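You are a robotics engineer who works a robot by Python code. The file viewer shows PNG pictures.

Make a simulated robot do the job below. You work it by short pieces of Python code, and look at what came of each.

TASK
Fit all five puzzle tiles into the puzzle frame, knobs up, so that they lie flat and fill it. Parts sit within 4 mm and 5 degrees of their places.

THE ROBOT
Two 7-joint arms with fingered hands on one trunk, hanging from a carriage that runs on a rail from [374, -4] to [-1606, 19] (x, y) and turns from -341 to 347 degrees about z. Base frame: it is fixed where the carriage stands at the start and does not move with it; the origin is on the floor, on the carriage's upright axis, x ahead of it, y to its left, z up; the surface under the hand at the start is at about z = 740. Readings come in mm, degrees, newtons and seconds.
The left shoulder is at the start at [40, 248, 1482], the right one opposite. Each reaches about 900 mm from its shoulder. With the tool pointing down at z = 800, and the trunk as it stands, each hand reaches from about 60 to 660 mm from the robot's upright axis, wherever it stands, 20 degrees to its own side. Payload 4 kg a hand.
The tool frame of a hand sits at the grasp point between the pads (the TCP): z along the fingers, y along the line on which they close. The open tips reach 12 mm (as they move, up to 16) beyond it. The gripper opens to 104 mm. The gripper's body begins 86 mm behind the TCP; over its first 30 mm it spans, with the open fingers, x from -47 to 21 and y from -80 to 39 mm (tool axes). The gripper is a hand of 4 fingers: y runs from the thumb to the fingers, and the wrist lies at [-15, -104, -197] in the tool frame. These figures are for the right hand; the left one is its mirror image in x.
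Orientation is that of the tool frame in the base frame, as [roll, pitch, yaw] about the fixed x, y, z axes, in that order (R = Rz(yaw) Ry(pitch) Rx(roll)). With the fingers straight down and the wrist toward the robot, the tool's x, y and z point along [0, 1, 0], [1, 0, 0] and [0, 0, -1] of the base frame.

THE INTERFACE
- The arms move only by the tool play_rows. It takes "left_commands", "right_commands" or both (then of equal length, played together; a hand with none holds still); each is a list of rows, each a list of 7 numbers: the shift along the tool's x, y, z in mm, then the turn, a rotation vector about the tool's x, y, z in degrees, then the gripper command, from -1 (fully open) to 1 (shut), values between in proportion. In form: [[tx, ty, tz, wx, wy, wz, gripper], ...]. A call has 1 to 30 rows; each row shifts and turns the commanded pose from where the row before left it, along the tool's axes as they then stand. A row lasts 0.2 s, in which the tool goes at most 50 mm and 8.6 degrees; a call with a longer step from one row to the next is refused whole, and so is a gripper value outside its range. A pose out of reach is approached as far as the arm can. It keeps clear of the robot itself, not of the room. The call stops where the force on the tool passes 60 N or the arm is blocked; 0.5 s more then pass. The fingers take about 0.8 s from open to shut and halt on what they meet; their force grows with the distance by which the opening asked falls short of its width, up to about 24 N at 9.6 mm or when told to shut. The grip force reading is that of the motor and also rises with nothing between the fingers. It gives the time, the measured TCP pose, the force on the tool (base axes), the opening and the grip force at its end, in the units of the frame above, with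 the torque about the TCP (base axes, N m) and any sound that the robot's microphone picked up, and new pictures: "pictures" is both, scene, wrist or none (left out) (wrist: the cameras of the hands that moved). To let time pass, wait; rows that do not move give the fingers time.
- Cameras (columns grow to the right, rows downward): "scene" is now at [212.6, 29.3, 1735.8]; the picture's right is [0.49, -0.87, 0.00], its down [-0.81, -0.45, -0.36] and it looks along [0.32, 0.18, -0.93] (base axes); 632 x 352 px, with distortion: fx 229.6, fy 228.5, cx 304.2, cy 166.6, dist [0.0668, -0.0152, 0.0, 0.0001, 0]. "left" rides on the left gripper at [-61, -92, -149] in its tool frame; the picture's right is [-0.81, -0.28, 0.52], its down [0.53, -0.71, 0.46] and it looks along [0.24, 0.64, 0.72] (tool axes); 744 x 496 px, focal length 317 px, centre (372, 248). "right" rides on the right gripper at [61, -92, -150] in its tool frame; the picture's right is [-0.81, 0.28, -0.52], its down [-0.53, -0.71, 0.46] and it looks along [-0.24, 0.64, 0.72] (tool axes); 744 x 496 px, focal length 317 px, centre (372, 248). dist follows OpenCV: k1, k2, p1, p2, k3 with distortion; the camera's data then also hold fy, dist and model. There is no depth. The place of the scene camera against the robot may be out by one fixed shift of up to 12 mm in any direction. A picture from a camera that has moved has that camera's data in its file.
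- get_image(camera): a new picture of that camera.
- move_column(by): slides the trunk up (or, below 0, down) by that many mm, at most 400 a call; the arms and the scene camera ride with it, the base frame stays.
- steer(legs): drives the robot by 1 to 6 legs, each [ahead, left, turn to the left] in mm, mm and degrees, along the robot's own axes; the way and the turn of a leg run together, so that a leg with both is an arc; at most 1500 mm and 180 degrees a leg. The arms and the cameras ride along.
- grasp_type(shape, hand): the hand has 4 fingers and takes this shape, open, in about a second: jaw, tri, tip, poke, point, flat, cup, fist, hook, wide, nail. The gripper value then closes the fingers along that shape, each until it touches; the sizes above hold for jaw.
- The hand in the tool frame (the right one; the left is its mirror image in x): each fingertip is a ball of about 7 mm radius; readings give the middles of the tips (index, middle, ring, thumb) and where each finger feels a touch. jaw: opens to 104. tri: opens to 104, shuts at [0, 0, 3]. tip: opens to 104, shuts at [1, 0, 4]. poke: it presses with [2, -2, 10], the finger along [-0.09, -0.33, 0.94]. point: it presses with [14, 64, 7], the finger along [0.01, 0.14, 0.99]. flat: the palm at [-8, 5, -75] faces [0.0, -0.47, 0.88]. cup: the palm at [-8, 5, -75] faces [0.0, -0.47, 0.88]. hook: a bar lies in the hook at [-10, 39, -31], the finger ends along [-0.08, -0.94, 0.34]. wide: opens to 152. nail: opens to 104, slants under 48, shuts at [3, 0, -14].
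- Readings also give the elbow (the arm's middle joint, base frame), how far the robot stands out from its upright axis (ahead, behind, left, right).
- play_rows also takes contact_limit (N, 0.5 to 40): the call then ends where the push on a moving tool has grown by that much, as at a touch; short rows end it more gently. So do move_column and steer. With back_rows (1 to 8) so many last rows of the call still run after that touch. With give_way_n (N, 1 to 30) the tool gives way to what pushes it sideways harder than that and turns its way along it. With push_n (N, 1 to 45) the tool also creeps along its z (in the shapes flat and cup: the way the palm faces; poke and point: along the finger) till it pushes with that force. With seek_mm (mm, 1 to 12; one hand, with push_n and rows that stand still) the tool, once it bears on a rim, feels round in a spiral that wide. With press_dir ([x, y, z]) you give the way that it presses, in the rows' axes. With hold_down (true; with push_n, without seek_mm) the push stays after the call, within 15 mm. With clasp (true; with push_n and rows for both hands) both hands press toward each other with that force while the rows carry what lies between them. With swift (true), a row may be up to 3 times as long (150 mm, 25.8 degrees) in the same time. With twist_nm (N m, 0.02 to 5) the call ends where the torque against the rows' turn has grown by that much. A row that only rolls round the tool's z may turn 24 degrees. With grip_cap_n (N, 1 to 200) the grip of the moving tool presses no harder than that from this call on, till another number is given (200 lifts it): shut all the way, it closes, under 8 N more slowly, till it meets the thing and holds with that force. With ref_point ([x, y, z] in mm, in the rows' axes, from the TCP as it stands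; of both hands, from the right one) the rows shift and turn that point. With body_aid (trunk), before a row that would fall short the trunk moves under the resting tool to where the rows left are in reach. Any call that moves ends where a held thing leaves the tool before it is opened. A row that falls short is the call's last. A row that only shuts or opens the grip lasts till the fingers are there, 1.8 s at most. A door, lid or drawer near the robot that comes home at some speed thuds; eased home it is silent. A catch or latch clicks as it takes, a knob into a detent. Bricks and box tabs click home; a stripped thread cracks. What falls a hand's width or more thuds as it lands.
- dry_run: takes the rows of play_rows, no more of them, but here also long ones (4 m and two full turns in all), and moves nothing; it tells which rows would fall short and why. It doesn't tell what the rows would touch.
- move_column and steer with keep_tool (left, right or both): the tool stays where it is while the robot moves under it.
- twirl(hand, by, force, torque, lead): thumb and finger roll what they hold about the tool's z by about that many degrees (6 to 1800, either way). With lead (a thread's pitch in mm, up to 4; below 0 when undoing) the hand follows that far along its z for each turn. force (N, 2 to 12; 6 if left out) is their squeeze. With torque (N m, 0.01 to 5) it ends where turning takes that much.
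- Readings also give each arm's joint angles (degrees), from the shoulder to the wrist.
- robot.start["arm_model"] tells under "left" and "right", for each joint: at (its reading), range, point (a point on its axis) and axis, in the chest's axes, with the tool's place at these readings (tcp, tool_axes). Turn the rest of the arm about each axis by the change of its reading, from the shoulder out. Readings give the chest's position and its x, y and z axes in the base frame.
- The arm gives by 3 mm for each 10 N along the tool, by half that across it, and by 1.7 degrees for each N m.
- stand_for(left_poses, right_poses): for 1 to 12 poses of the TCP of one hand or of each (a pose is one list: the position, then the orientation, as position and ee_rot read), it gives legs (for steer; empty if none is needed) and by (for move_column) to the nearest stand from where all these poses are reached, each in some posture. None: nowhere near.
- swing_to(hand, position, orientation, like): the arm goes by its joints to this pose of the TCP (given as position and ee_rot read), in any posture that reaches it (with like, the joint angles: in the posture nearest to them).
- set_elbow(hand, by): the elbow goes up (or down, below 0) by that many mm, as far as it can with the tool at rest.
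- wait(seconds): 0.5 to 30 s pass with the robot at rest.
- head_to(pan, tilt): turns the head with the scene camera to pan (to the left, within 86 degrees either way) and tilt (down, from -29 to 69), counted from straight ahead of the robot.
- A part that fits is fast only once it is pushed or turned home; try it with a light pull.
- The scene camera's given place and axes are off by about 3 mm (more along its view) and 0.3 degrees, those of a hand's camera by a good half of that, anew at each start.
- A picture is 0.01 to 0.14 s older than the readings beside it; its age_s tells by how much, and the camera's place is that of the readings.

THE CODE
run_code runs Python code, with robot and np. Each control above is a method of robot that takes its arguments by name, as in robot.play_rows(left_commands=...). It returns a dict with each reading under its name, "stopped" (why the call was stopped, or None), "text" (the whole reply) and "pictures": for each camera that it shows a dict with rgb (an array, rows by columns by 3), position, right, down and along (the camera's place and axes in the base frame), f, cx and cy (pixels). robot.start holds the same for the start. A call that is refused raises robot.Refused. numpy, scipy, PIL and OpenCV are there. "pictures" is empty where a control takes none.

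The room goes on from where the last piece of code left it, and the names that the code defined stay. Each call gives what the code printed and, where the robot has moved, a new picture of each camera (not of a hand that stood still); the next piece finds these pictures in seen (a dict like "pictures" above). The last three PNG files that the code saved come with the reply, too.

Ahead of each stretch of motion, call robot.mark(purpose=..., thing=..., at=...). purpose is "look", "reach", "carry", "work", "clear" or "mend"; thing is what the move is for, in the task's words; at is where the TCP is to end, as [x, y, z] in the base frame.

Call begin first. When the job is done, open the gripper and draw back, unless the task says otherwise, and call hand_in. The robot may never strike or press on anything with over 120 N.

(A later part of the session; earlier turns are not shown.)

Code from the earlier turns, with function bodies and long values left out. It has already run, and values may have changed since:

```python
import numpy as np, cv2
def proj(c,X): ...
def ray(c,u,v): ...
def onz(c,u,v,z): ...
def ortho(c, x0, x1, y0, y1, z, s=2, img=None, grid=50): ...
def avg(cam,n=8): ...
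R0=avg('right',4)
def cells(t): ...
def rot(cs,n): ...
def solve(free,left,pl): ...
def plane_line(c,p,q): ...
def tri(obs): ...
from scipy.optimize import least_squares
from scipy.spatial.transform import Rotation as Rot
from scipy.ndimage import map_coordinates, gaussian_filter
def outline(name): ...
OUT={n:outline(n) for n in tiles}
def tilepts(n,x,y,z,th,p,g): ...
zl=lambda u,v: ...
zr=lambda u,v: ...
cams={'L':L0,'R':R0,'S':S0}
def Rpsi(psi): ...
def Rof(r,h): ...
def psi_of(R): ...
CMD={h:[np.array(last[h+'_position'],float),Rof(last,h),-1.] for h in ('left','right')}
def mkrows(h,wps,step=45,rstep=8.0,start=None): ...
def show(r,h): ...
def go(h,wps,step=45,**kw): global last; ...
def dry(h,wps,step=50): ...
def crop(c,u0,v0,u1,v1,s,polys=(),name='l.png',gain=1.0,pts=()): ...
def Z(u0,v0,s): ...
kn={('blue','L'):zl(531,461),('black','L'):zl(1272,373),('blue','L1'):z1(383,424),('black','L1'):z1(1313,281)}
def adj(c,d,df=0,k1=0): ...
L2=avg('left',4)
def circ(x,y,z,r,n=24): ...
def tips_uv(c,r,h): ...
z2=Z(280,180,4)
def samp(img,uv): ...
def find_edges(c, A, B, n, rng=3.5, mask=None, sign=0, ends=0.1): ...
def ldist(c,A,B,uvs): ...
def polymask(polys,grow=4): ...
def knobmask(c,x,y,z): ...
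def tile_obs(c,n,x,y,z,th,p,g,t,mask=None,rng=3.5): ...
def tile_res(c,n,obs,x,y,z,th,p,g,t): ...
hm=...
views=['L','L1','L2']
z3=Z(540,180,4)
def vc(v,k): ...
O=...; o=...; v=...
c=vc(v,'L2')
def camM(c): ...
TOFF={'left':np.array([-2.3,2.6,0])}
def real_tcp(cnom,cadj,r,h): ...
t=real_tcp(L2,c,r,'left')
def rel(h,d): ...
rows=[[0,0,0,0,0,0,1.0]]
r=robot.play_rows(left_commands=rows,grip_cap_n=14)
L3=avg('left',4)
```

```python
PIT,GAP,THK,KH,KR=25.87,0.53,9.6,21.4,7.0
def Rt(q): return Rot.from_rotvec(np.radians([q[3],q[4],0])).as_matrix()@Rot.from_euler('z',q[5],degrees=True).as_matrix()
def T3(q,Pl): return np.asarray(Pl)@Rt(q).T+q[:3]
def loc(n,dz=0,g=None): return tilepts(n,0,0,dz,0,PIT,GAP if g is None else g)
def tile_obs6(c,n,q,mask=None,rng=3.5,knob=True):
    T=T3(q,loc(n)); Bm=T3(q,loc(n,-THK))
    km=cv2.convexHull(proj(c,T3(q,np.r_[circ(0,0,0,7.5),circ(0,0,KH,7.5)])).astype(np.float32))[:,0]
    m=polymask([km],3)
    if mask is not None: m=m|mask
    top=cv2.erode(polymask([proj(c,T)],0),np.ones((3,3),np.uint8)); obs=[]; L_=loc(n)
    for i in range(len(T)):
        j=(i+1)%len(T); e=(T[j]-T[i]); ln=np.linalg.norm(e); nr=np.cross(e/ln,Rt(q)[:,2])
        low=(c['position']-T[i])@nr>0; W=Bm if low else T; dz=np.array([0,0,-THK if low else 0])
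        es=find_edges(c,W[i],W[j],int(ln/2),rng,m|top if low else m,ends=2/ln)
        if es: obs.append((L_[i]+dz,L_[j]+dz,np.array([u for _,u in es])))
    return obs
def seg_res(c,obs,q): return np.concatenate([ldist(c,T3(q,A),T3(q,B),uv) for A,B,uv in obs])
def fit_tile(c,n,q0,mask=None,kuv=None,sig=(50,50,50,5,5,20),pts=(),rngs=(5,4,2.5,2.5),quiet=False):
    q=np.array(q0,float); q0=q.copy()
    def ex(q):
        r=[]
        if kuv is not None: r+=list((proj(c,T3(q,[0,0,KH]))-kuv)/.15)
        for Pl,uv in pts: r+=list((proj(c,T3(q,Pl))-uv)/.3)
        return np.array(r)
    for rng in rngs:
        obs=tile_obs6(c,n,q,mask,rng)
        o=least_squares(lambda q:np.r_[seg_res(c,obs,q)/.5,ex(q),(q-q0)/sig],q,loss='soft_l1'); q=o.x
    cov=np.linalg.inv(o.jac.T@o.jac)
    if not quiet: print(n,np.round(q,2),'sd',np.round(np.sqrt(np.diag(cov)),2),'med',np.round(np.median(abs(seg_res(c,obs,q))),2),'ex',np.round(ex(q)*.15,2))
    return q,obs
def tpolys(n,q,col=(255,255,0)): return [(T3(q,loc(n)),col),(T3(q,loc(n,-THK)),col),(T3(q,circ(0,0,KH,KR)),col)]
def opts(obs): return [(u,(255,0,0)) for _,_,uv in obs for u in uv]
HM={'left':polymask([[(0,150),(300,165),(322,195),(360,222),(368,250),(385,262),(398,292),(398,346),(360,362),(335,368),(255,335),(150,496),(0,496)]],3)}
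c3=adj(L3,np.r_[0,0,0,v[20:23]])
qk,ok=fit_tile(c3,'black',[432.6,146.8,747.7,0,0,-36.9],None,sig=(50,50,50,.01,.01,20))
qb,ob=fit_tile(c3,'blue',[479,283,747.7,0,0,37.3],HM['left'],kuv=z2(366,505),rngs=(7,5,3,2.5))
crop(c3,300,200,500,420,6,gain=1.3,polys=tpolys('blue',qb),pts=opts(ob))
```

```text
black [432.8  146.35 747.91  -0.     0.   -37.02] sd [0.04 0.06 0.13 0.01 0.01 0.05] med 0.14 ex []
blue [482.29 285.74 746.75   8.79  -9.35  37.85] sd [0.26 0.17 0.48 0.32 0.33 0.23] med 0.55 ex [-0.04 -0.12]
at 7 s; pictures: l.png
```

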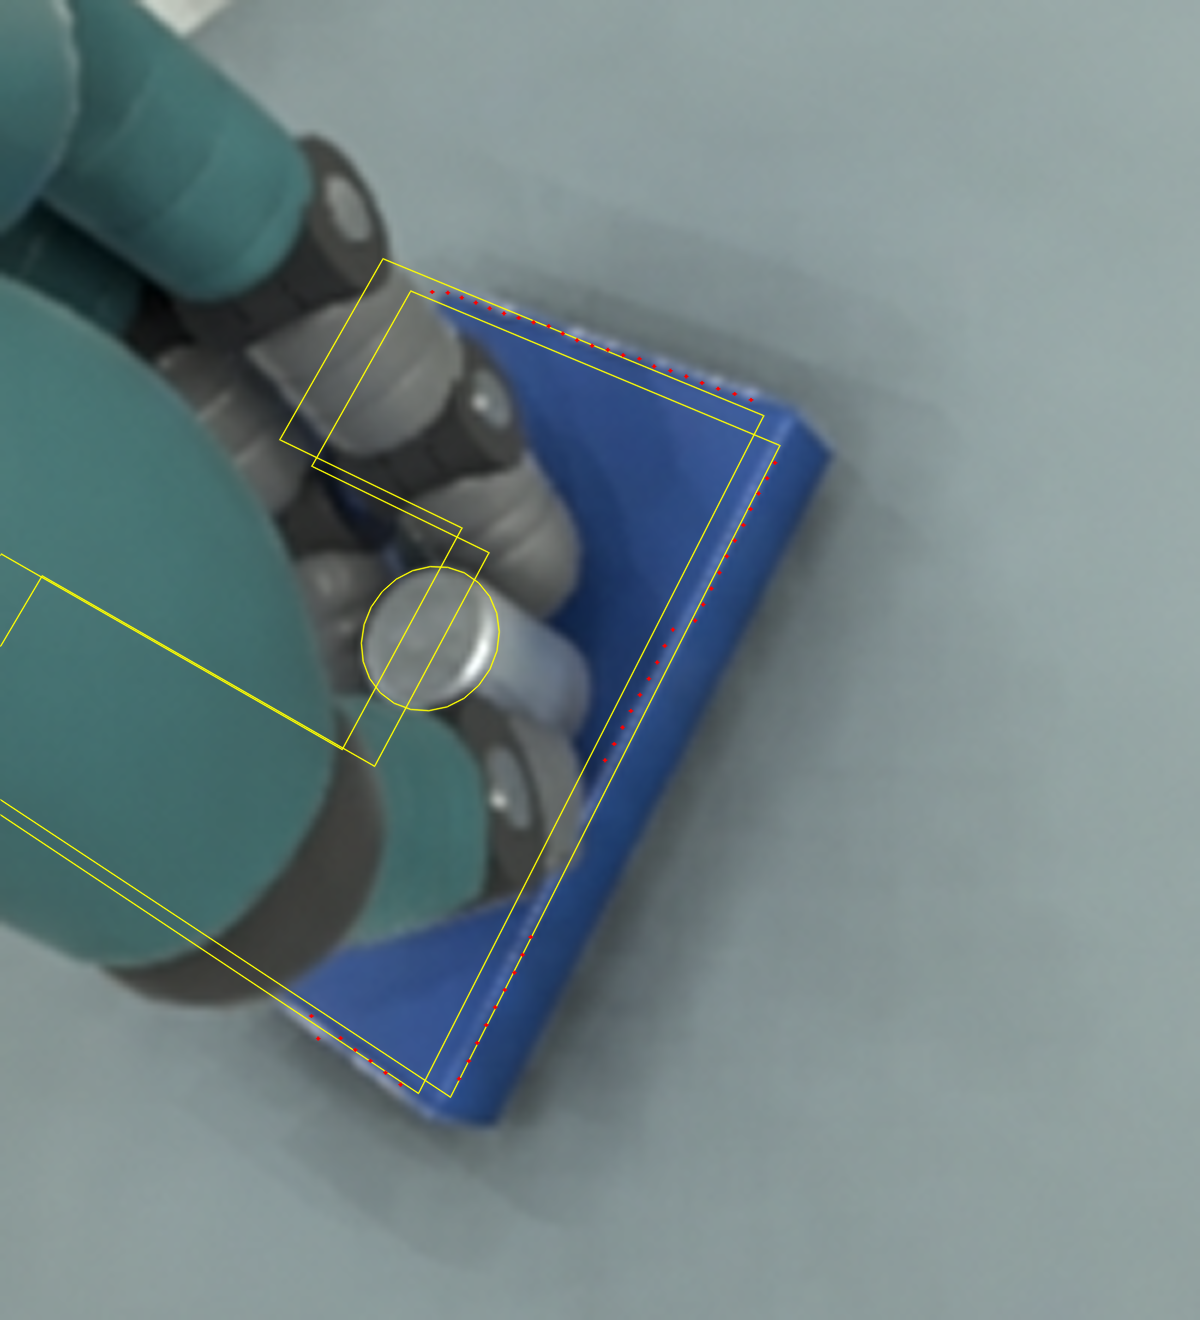

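```python
z4=Z(300,200,6)
a=-.5*PIT+GAP; b=1.5*PIT-GAP
pts=[((a,-b,0),z4(797,410)),((a,-b,-THK),z4(833,455)),((a,b,0),z4(445,1116)),((a,b,-THK),z4(497,1122))]
def fit_pts(c,q0,pts,kuv):
    f=lambda q:np.concatenate([proj(c,T3(q,P_))-uv for P_,uv in pts+[((0,0,KH),kuv)]])
    o=least_squares(f,q0); print('pts',np.round(o.x,2),np.round(o.fun,1)); return o.x
q=fit_pts(c3,[479,283,747.7,0,0,37.3],pts,z2(366,505))
qb,ob=fit_tile(c3,'blue',q,HM['left'],kuv=z2(366,505),pts=pts,rngs=(2.5,2.5))
crop(c3,300,200,500,420,6,gain=1.3,polys=tpolys('blue',qb),pts=opts(ob))
```

```text
pts [ 4.7867e+02  2.8234e+02  7.4650e+02 -2.6000e-01 -9.0000e-02  3.7200e+01] [ 0.2  0.8 -0.1 -0.8  0.2 -0.5 -0.2  0.5 -0.1 -0. ]
blue [ 4.7824e+02  2.8228e+02  7.4707e+02  4.4000e-01 -2.0000e-02  3.7280e+01] sd [0.15 0.1  0.29 0.27 0.24 0.15] med 0.14 ex [-0.01 -0.05  0.23  0.57 -0.01 -0.16 -0.09 -0.   -0.34  0.57]
at 7 s; pictures: l.png
```

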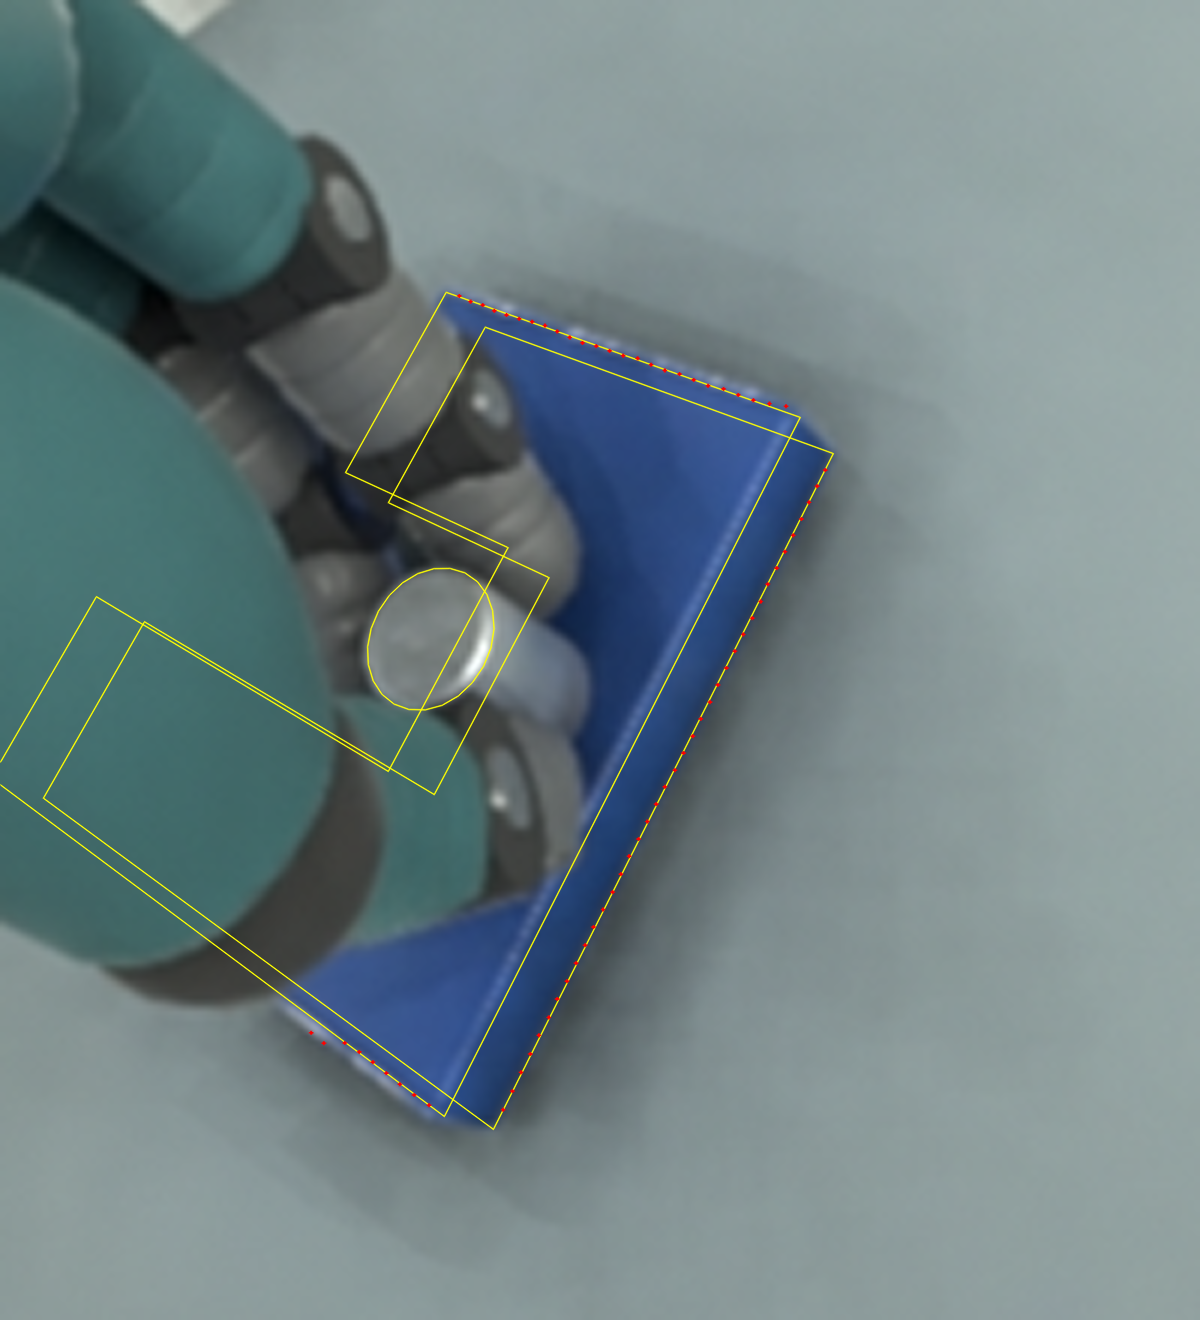

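```python
robot.mark(purpose='carry',thing='blue puzzle tile',at=[224,146,768])
print(CMD['left'][0])
r=go('left',[(rel('left',(0,0,12)),0,1,12),(rel('left',(-8,-4,40)),-1,1,30),((228,147,808),-38,1,42)])
L4=avg('left',4); L4['r']=r
crop(L4,250,80,744,496,3,gain=1.1)
```

```text
[478.8 281.  767. ]
left t 9.0 stop None pos [228.1, 144.5, 808.0] rot [-179.9, 0.0, 52.1] F [0.0, 0.2, -1.2] w 3.1 gf 13.6 
  elbow [-80.6, 382.6, 1214.9] out [517.0, 161.0, 463.0, 485.0] chest [0.5, -1.2, 1482.1] q [-29.3, 27.4, -29.7, 98.0, 10.4, -22.6, -5.0] 
  tips [[-11.3, 11.9, 5.3], [8.8, 2.0, 1.7], [25.1, -5.0, -66.0], [1.8, -7.4, 2.5]] {'left_touch': [[-7.9, 9.0, 4.3], [3.9, 3.7, 0.6], None, [-0.1, -1.9, 3.0]]}
at 9 s; pictures: scene, left, l.png
```

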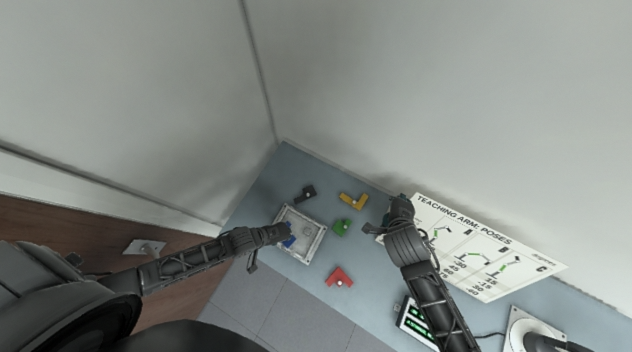

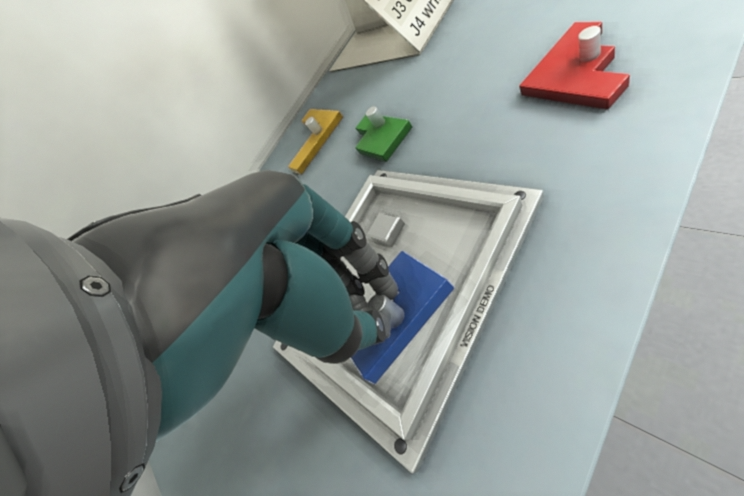

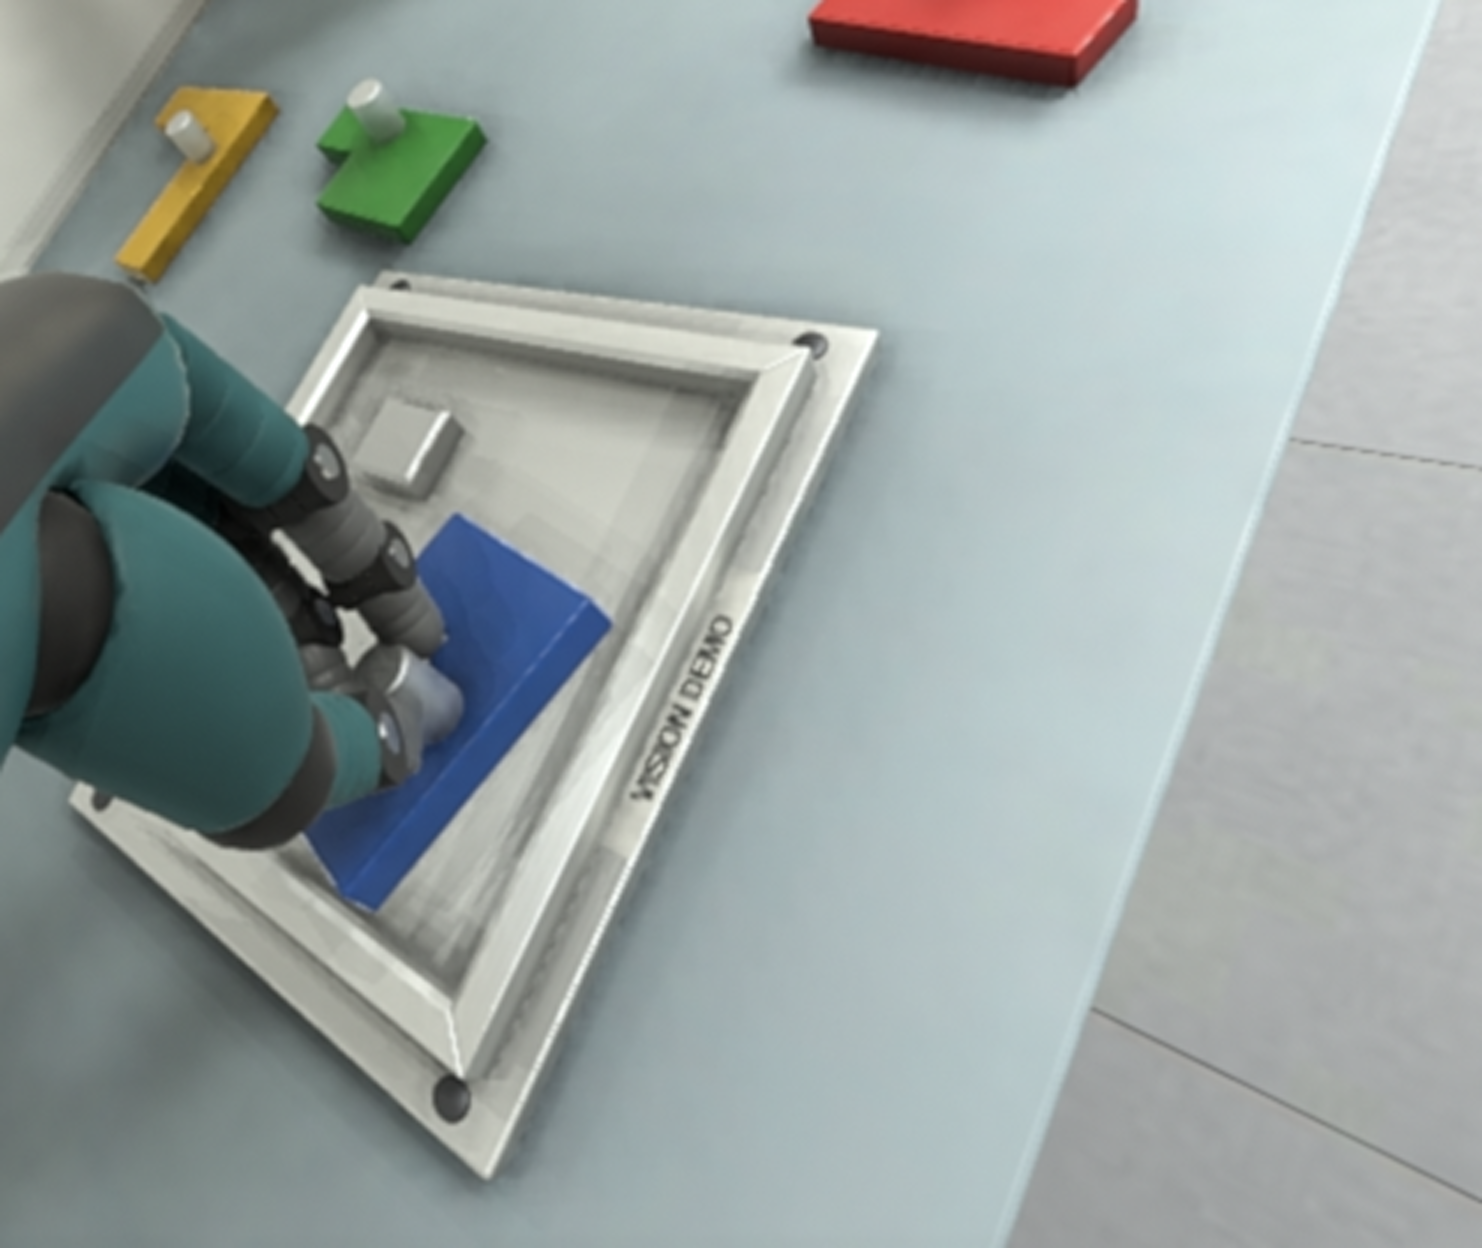

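```python
S1=avg('scene',6)
print(r['text'])
for p in [(123,252),(135,240),(165,243),(152,256),(145,250)]:
    d=ray(S1,*p); print(p,[np.round(S1['position']+d*(y-S1['position'][1])/d[1]) for y in (400,450,480)])
crop(S1,0,150,330,352,4,gain=1.5,name='s.png')
crop(L4,300,200,500,420,6,gain=1.3)
```

```text
time_s: 9.0
left_position: [228.1, 144.5, 808.0]
left_ee_rot: [-179.9, 0.0, 52.1]
left_force: [0.0, 0.2, -1.2]
left_wrist_torque: [-0.02, 0.03, 0.0]
left_width: 3.1
left_finger_force: 13.6
left_shape: tri
left_fingertips: [[-11.3, 11.9, 5.3], [8.8, 2.0, 1.7], [25.1, -5.0, -66.0], [1.8, -7.4, 2.5]]
left_touch: [[-7.9, 9.0, 4.3], [3.9, 3.7, 0.6], -, [-0.1, -1.9, 3.0]]
left_joint angles: [-29.3, 27.4, -29.7, 98.0, 10.4, -22.6, -5.0]
left_elbow: [-80.6, 382.6, 1214.9]
right_position: [441.3, -128.2, 999.9]
right_ee_rot: [-179.9, 0.0, 90.0]
right_force: [0.0, -0.6, -0.2]
right_wrist_torque: [0.03, 0.02, -0.01]
right_width: 103.6
right_finger_force: 0.0
right_shape: jaw
right_fingertips: [[6.2, 58.4, 3.1], [-11.8, 59.2, 3.0], [-28.0, 58.5, 0.0], [0.6, -59.0, 2.5]]
right_joint angles: [8.1, 33.0, -46.3, 113.0, -1.2, -70.2, 54.9]
right_elbow: [99.2, -406.4, 1200.8]
left joints allow a turn about the tool's z of: [260.0, -30.0]
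trunk travel left (down, up): [-604.0, 159.0]
robot x, y, heading: [0.2, 0.9, -0.1]
stands out: [517.0, 161.0, 463.0, 485.0]
chest position: [0.5, -1.2, 1482.1]
chest axes: [[1.0, 0.0, 0.0001], [0.0, 1.0, 0.0001], [-0.0001, -0.0001, 1.0]]
head pan, tilt: [29.1, 68.8]
(123, 252) [array([  24.,  400., 1154.]), array([  -2.,  450., 1076.]), array([ -17.,  480., 1029.])]
(135, 240) [array([  54.,  400., 1148.]), array([  32.,  450., 1068.]), array([  19.,  480., 1021.])]
(165, 243) [array([  53.,  400., 1022.]), array([ 31., 450., 925.]), array([ 18., 480., 867.])]
(152, 256) [array([  14.,  400., 1036.]), array([-13., 450., 941.]), array([-29., 480., 884.])]
(145, 250) [array([  30.,  400., 1084.]), array([  5., 450., 996.]), array([ -9., 480., 944.])]
at 9 s; pictures: s.png, l.png
```

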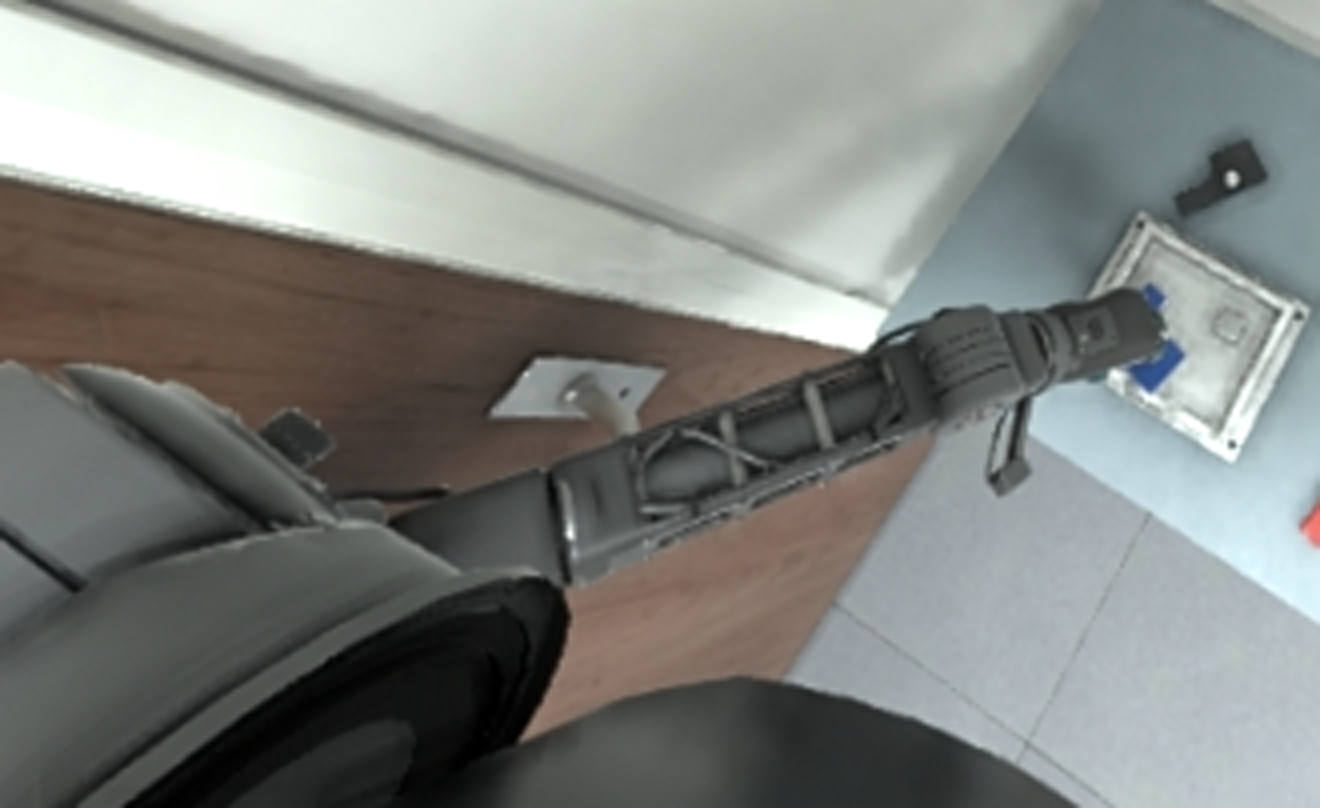

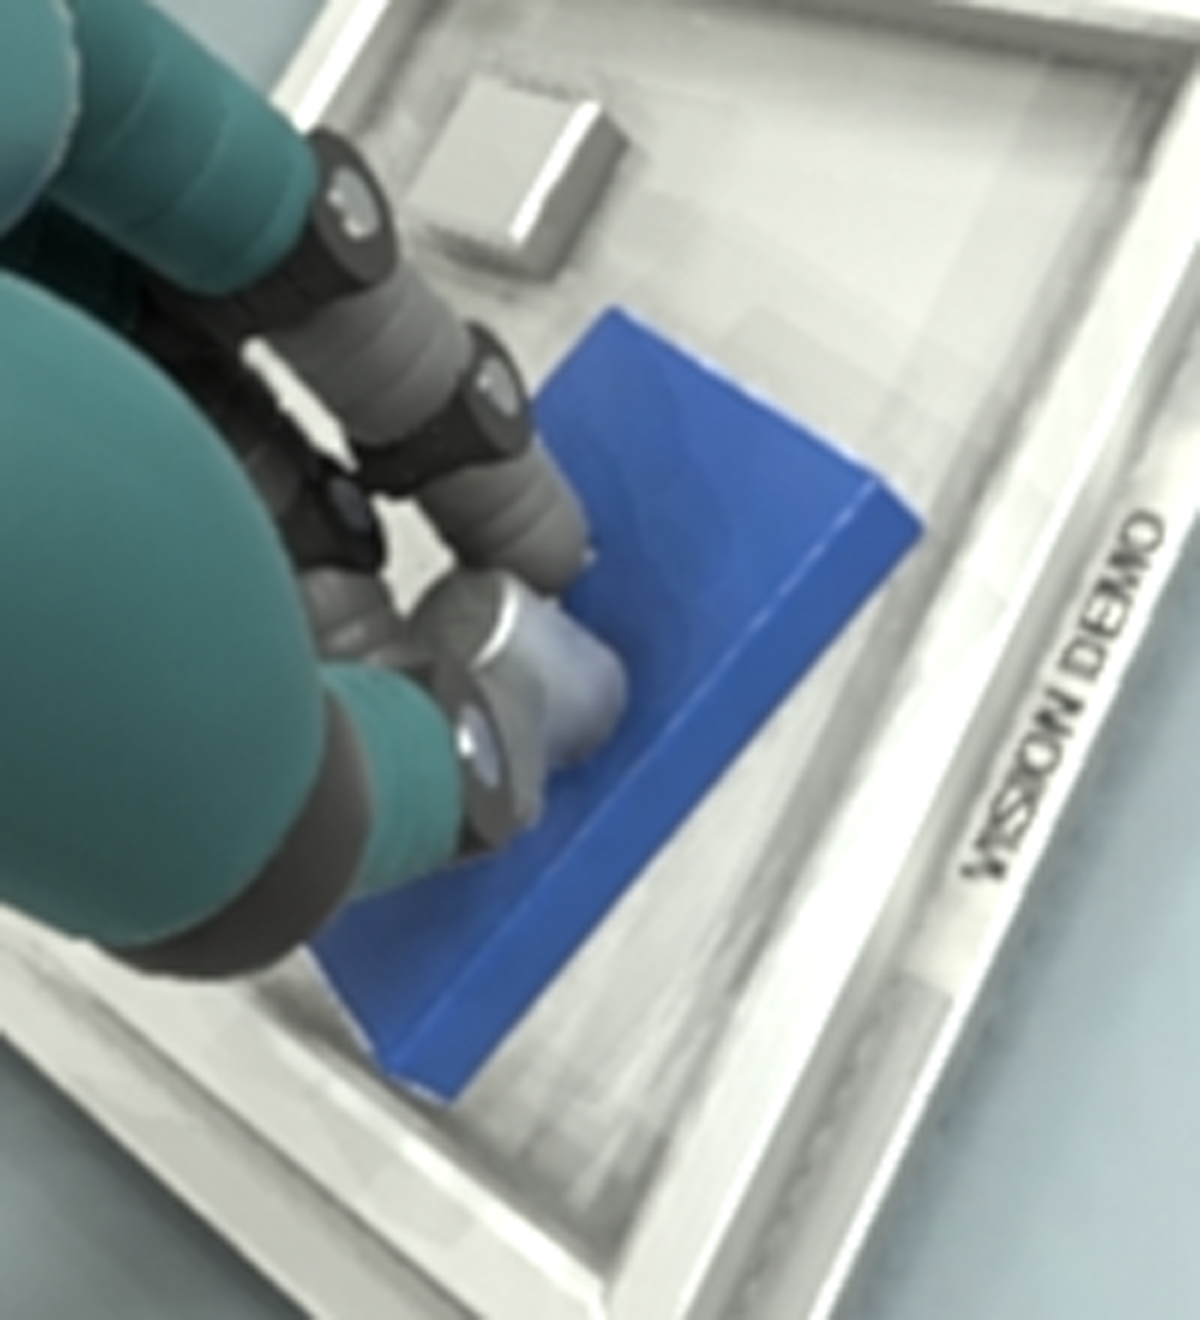

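```python
c4=adj(L4,np.r_[0,0,0,v[20:23]])
pts=[((a,-b,0),z4(880,479)),((a,-b,-THK),z4(926,528)),((a,b,0),z4(388,1072)),((a,b,-THK),z4(450,1105)),((1.5*PIT-GAP,-b,0),z4(612,305))]
q=fit_pts(c4,[228,146,790,0,0,0],pts,z4(462,622))
qb,ob=fit_tile(c4,'blue',q,HM['left'],kuv=None,pts=pts,rngs=(2.5,2.5))
crop(c4,300,200,500,420,6,gain=1.3,polys=tpolys('blue',qb),pts=opts(ob))
crop(L4,330,160,560,260,7,gain=1.0,name='r.png')
crop(L4,260,320,480,490,7,gain=1.0,name='s.png')
```

```text
pts [227.59 145.2  784.85   4.71  10.44 -14.09] [ 0.7  0.6  0.   0.   0.7  0.2 -0.1 -0.4 -0.3  0.2 -1.1 -0.6]
blue [227.31 145.25 785.33   4.59  10.77 -14.1 ] sd [0.17 0.1  0.32 0.33 0.43 0.22] med 0.11 ex [ 0.32  0.22  0.06 -0.07  0.32  0.22 -0.03 -0.07 -0.14  0.03]
at 9 s; pictures: l.png, r.png, s.png
```

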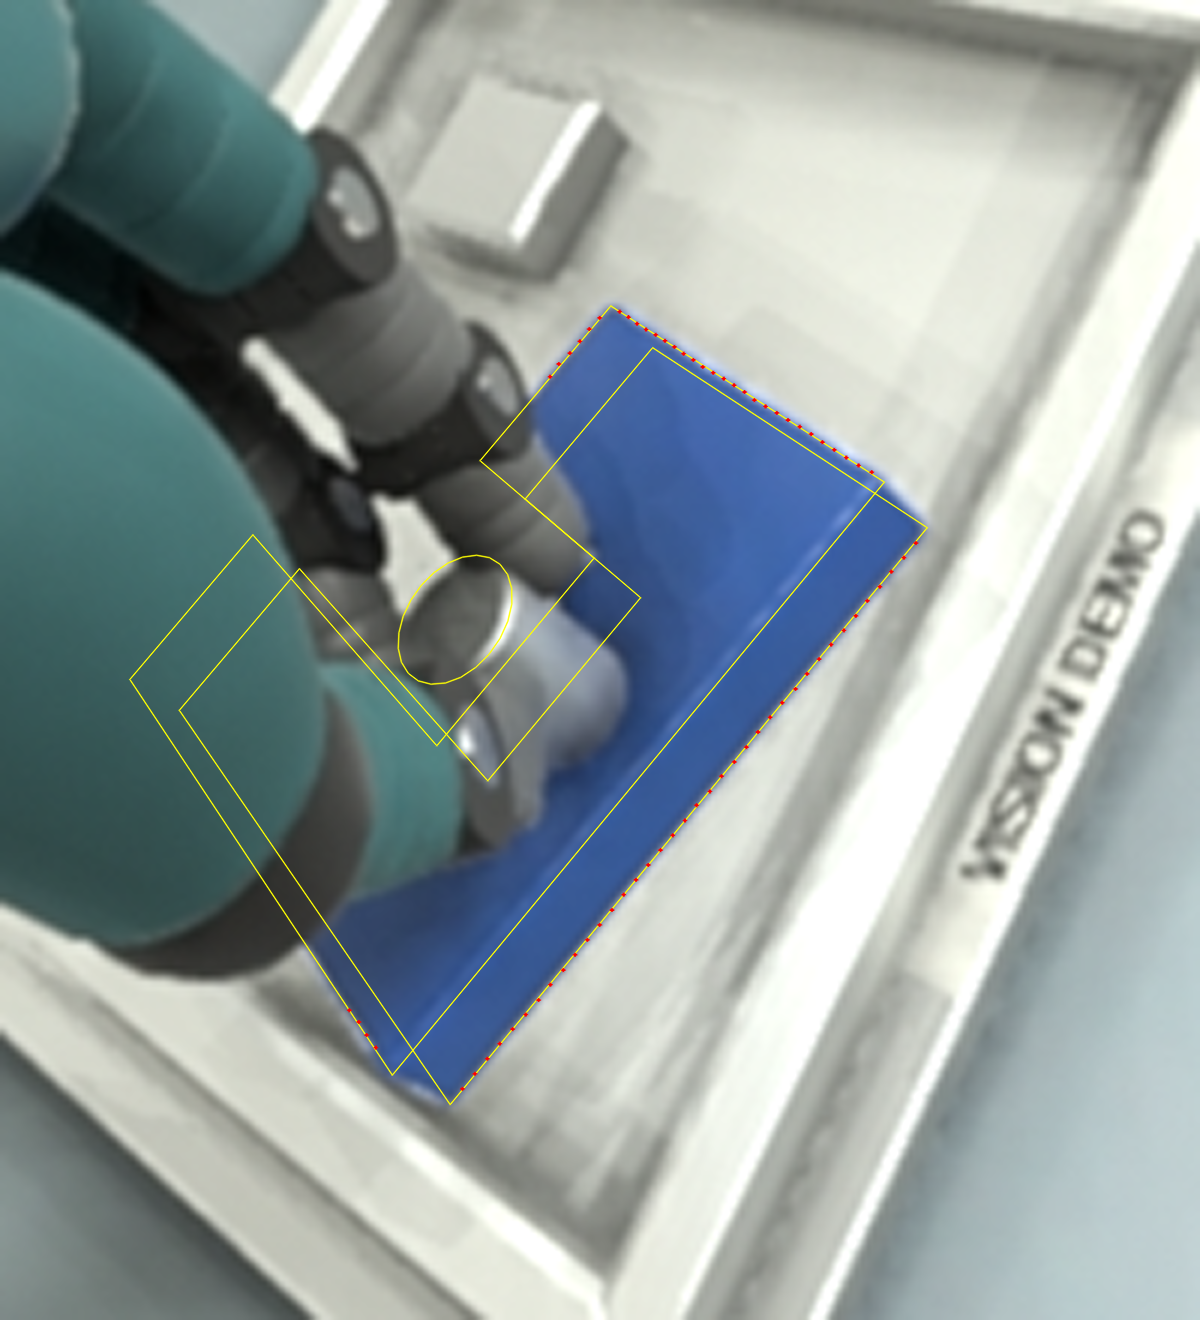

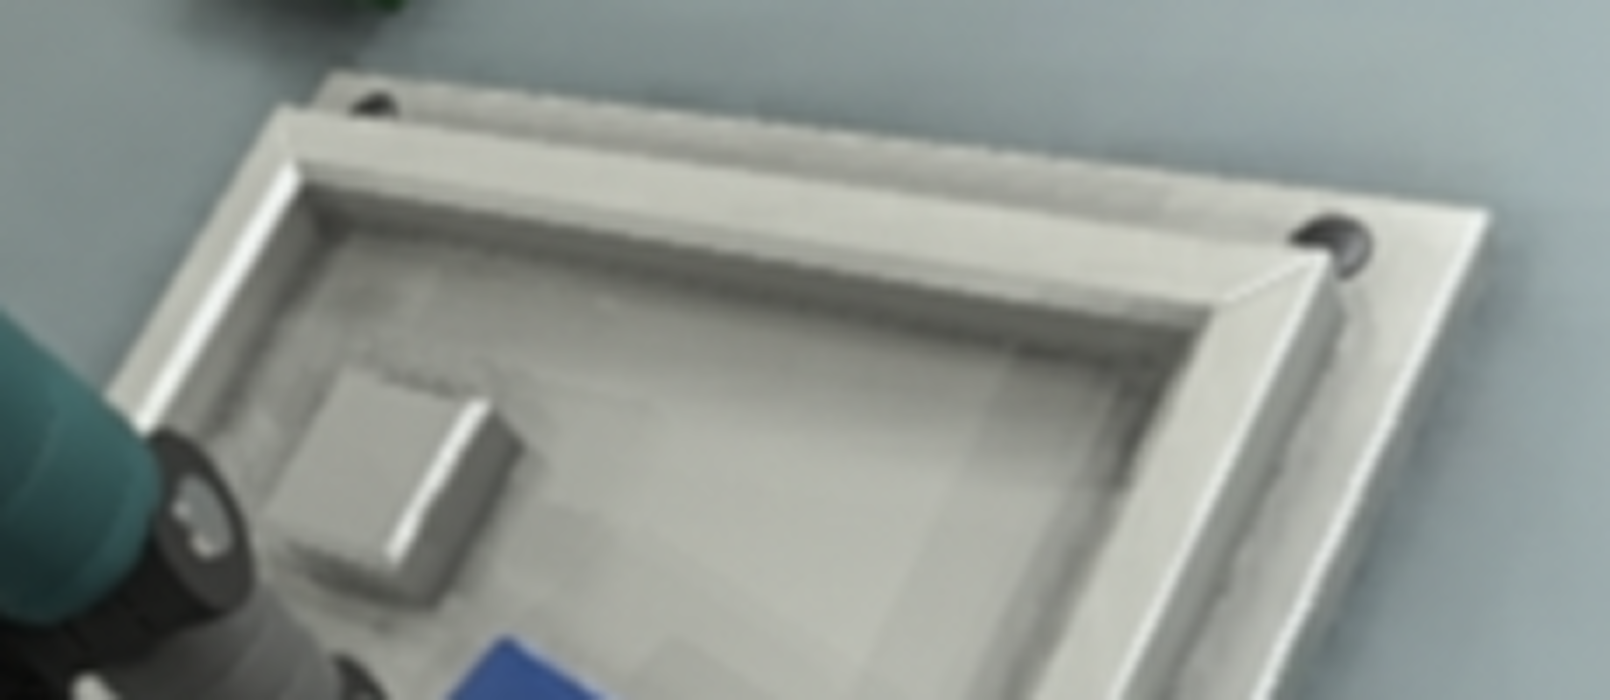

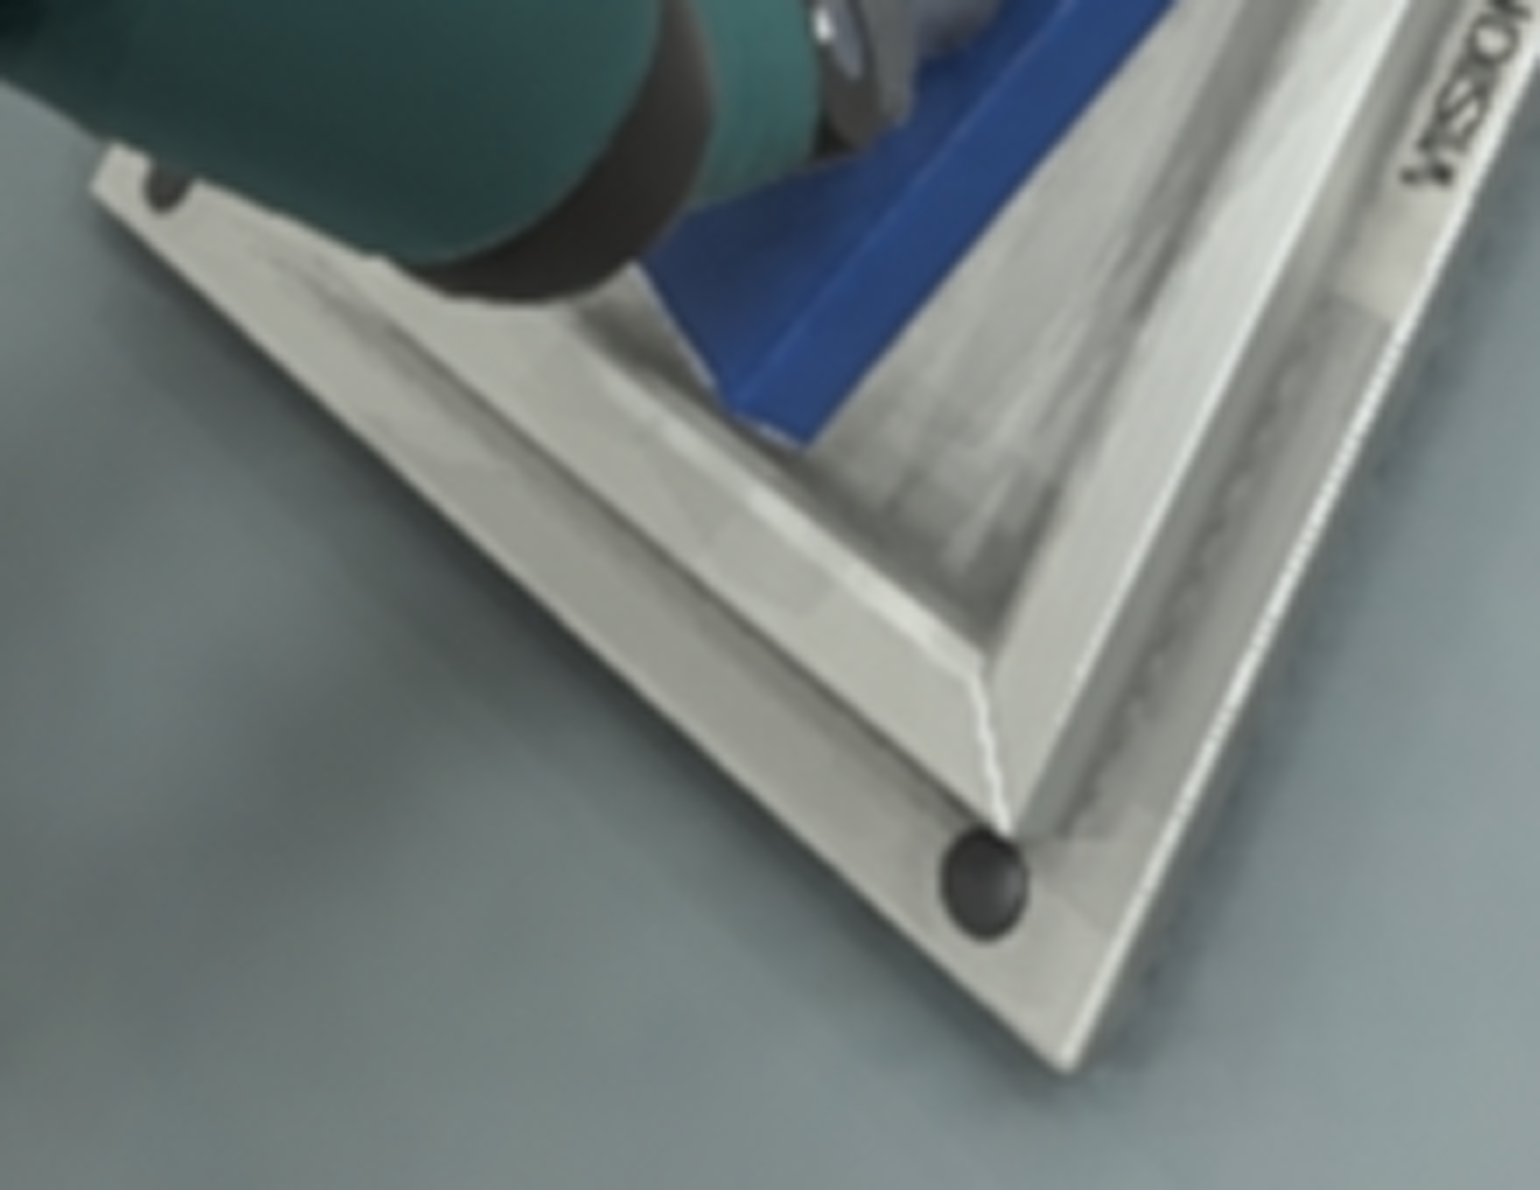

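```python
za=Z(330,160,7); zb=Z(260,320,7)
cL0=vc(v,'L')
# frame params: cx,cy,yaw,hx,hy,z_in,w,z_top,px,py,z_p,z_floor,bh
def FP(f,x,y,z):
    c_,s_=np.cos(np.radians(f[2])),np.sin(np.radians(f[2])); return np.array([f[0]+c_*x-s_*y,f[1]+s_*x+c_*y,z])
def fres(f):
    cx,cy,yaw,hx,hy,zi,w,zt,px,py,zp,zf,bh=f[:13]; c=adj(c4,np.r_[0,0,0,f[13:16]])
    ob=[((px,-py,zp),za(333,72)),((-px,-py,zp),za(1492,212)),((-px,py,zp),zb(1068,1073)),((px,py,zp),zb(88,190)),
        ((hx,-hy,zi),za(303,182)),((-hx,-hy,zi),za(1211,322)),((-hx,hy,zi),zb(985,655)),
        ((hx+w,-hy-w,zt),za(280,106)),((-hx-w,-hy-w,zt),za(1330,255)),((-hx-w,hy+w,zt),zb(1010,838)),
        ((hx,-hy,zf),za(325,232)),((-hx-w,-hy-w,zf),za(1345,315)),((PIT-bh,-1.5*PIT-bh,zf),za(525,445)),((PIT-bh,-1.5*PIT+bh,zf),za(438,607)),
        ((PIT-bh,-1.5*PIT-bh,zi),za(493,405)),((PIT-bh,-1.5*PIT+bh,zi),za(398,565))]
    r_=[proj(c,FP(f,*P_))-uv for P_,uv in ob]
    r_.append((proj(cL0,FP(f,px,py,zp))-zl(1214,906))*.3)
    r_.append((proj(R0,FP(f,px,-py,zp))-zr(299,819))*.05)
    return np.r_[np.concatenate(r_)/.5,f[13:16]/.3,(zp-zf)/.3,(zp-742)/1.5]
o=least_squares(fres,[275,108,-.7,65.5,78.5,750,10,752,85,108,742,742,12,0,0,0]); fr=o.x
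print(dict(zip('cx cy yaw hx hy zi w zt px py zp zf bh a b c'.split(),np.round(fr,2).tolist()))); print(np.round(o.fun*.5,1))
for n,q0 in (('red',[200,-128,747.7,0,0,-105]),('green',[391,-57,747.7,0,0,80]),('yellow',[501,-45,747.7,0,0,-96])):
    print(n,proj(c4,T3(np.array(q0,float),[0,0,KH])))
```

```text
{'cx': 274.09, 'cy': 114.71, 'yaw': -0.39, 'hx': 65.07, 'hy': 78.25, 'zi': 758.11, 'w': 9.73, 'zt': 760.0, 'px': 82.88, 'py': 103.4, 'zp': 747.38, 'zf': 747.71, 'bh': 12.0, 'a': 0.38, 'b': 0.0, 'c': -0.51}
[-0.1 -0.2 -0.5 -0.1  0.2  0.1 -0.2 -0.  -0.3 -0.8 -1.5  0.7  0.5  0.5
 -0.2 -0.   0.  -0.4  0.6 -0.6  1.7 -1.8  0.7  0.7  0.   0.5 -0.1  0.3
 -0.6  0.1 -0.1  0.7 -0.1 -0.6 -0.7 -0.1  0.6  0.  -0.8 -0.6  1.8]
red [591.10724444  21.4449782 ]
green [372.80271623 104.72855654]
yellow [310.09391684 115.95273409]
at 9 s; pictures: none, as the robot has not moved
```

```python
c4b=adj(c4,np.r_[0,0,0,fr[13:16]])
Q={}; pl=[]; pp=[]
for n,q0,ku in (('red',[200,-128,747.7,0,0,-105],(591,29.5)),('green',[391,-57,747.7,0,0,80],Z(250,80,3)(366,94)),('yellow',[501,-45,747.7,0,0,-96],Z(250,80,3)(180,123))):
    X=onz(c4b,*ku,769.1); q0[:2]=X[:2]
    Q[n],ob_=fit_tile(c4b,n,q0,None,sig=(50,50,50 if n=='red' else 1,.01,.01,20),rngs=(6,4,3,2.5)); pl+=tpolys(n,Q[n]); pp+=opts(ob_)
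crop(c4b,270,0,660,190,4,polys=pl,pts=pp)
```

```text
red [ 206.11 -146.67  733.42    0.     -0.   -106.16] sd [0.3  0.65 0.56 0.01 0.01 0.19] med 0.11 ex []
green [400.51 -63.35 738.97  -0.    -0.    75.5 ] sd [1.97 1.42 1.71 0.01 0.01 0.57] med 0.95 ex []
yellow [498.12 -39.1  749.9    0.    -0.   -95.69] sd [1.46 0.87 0.85 0.01 0.01 0.28] med 0.22 ex []
at 9 s; pictures: l.png
```

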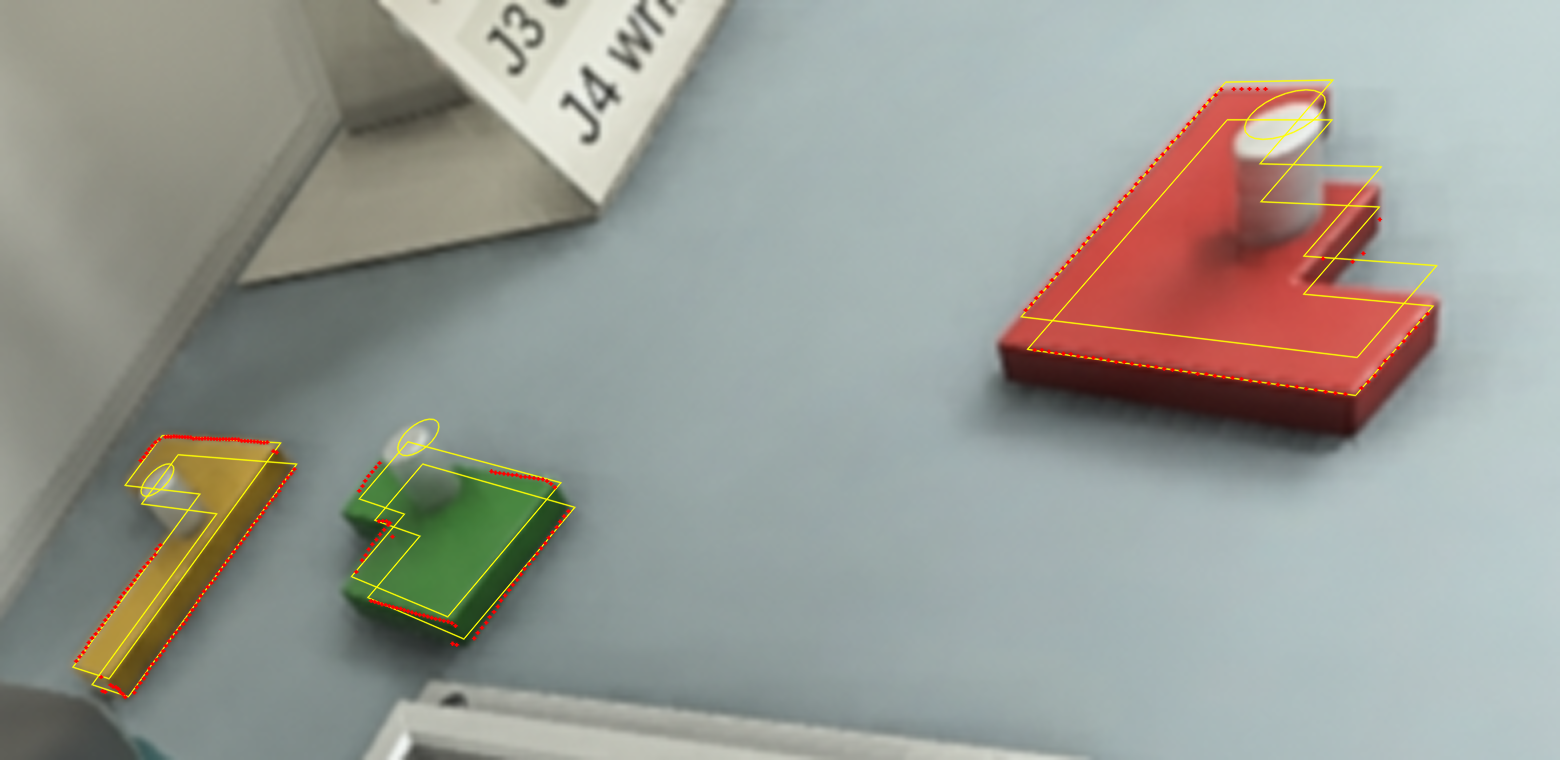

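```python
def vtx(n,cx,cy,low=False):
    V,O_=OUT[n]; i=np.argmin(((V-[cx,cy])**2).sum(1)); assert np.allclose(V[i],[cx,cy]),(V,cx,cy)
    return loc(n,-THK if low else 0)[i]
zz=Z(270,0,4)
pts=[(vtx('red',-1.5,1.5),zz(999,343)),(vtx('red',-1.5,1.5,1),zz(1006,380)),(vtx('red',-1.5,-1.5),zz(1357,396)),(vtx('red',-1.5,-1.5,1),zz(1355,436)),(vtx('red',-.5,-1.5),zz(1440,299)),(vtx('red',-.5,-1.5,1),zz(1437,341)),(vtx('red',1.5,1.5),zz(1222,87)),(vtx('red',1.5,.5),zz(1332,89))]
q=fit_pts(c4b,[200,-128,747.7,0,0,-105],pts,zz(1279,131))
Q['red'],o1=fit_tile(c4b,'red',q,None,kuv=zz(1279,131),sig=(50,50,50,1,1,20),pts=pts,rngs=(2,2))
for n,th,ku in (('green',80,zz(407,442)),('yellow',-96,zz(160,483))):
    X=onz(c4b,*ku,Q['red'][2]+KH); Q[n],_=fit_tile(c4b,n,[X[0],X[1],Q['red'][2],0,0,th],None,kuv=ku,sig=(50,50,.3,.01,.01,20),rngs=(2,2))
crop(c4b,270,0,660,190,4,polys=sum([tpolys(n,Q[n]) for n in Q],[]),pts=opts(o1))
```

```text
pts [ 1.9967e+02 -1.2209e+02  7.4703e+02 -9.3000e-01 -1.6000e-01 -1.0657e+02] [ 0.1  0.1  0.2 -0.7 -0.5  0.5 -0.3  0.3  0.5 -0.4  0.3 -0.4 -0.7  0.5
  0.3 -0.1  0.   0.1]
red [ 1.9891e+02 -1.1837e+02  7.4982e+02 -7.7000e-01  4.0000e-01 -1.0674e+02] sd [0.17 0.51 0.41 0.16 0.18 0.14] med 0.14 ex [-0.77 -0.02 -0.54  0.43 -0.44  0.03 -0.49  0.48 -0.36  0.44  0.21 -0.15
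  0.15 -0.07 -0.55  0.26  0.09 -0.14]
green [389.22 -49.71 749.86  -0.    -0.    79.36] sd [0.37 0.29 0.28 0.01 0.01 0.31] med 0.17 ex [-0.76  0.08]
yellow [497.89 -38.93 749.92   0.    -0.   -95.82] sd [0.55 0.35 0.3  0.01 0.01 0.27] med 0.19 ex [-0.76 -0.78]
at 9 s; pictures: l.png
```

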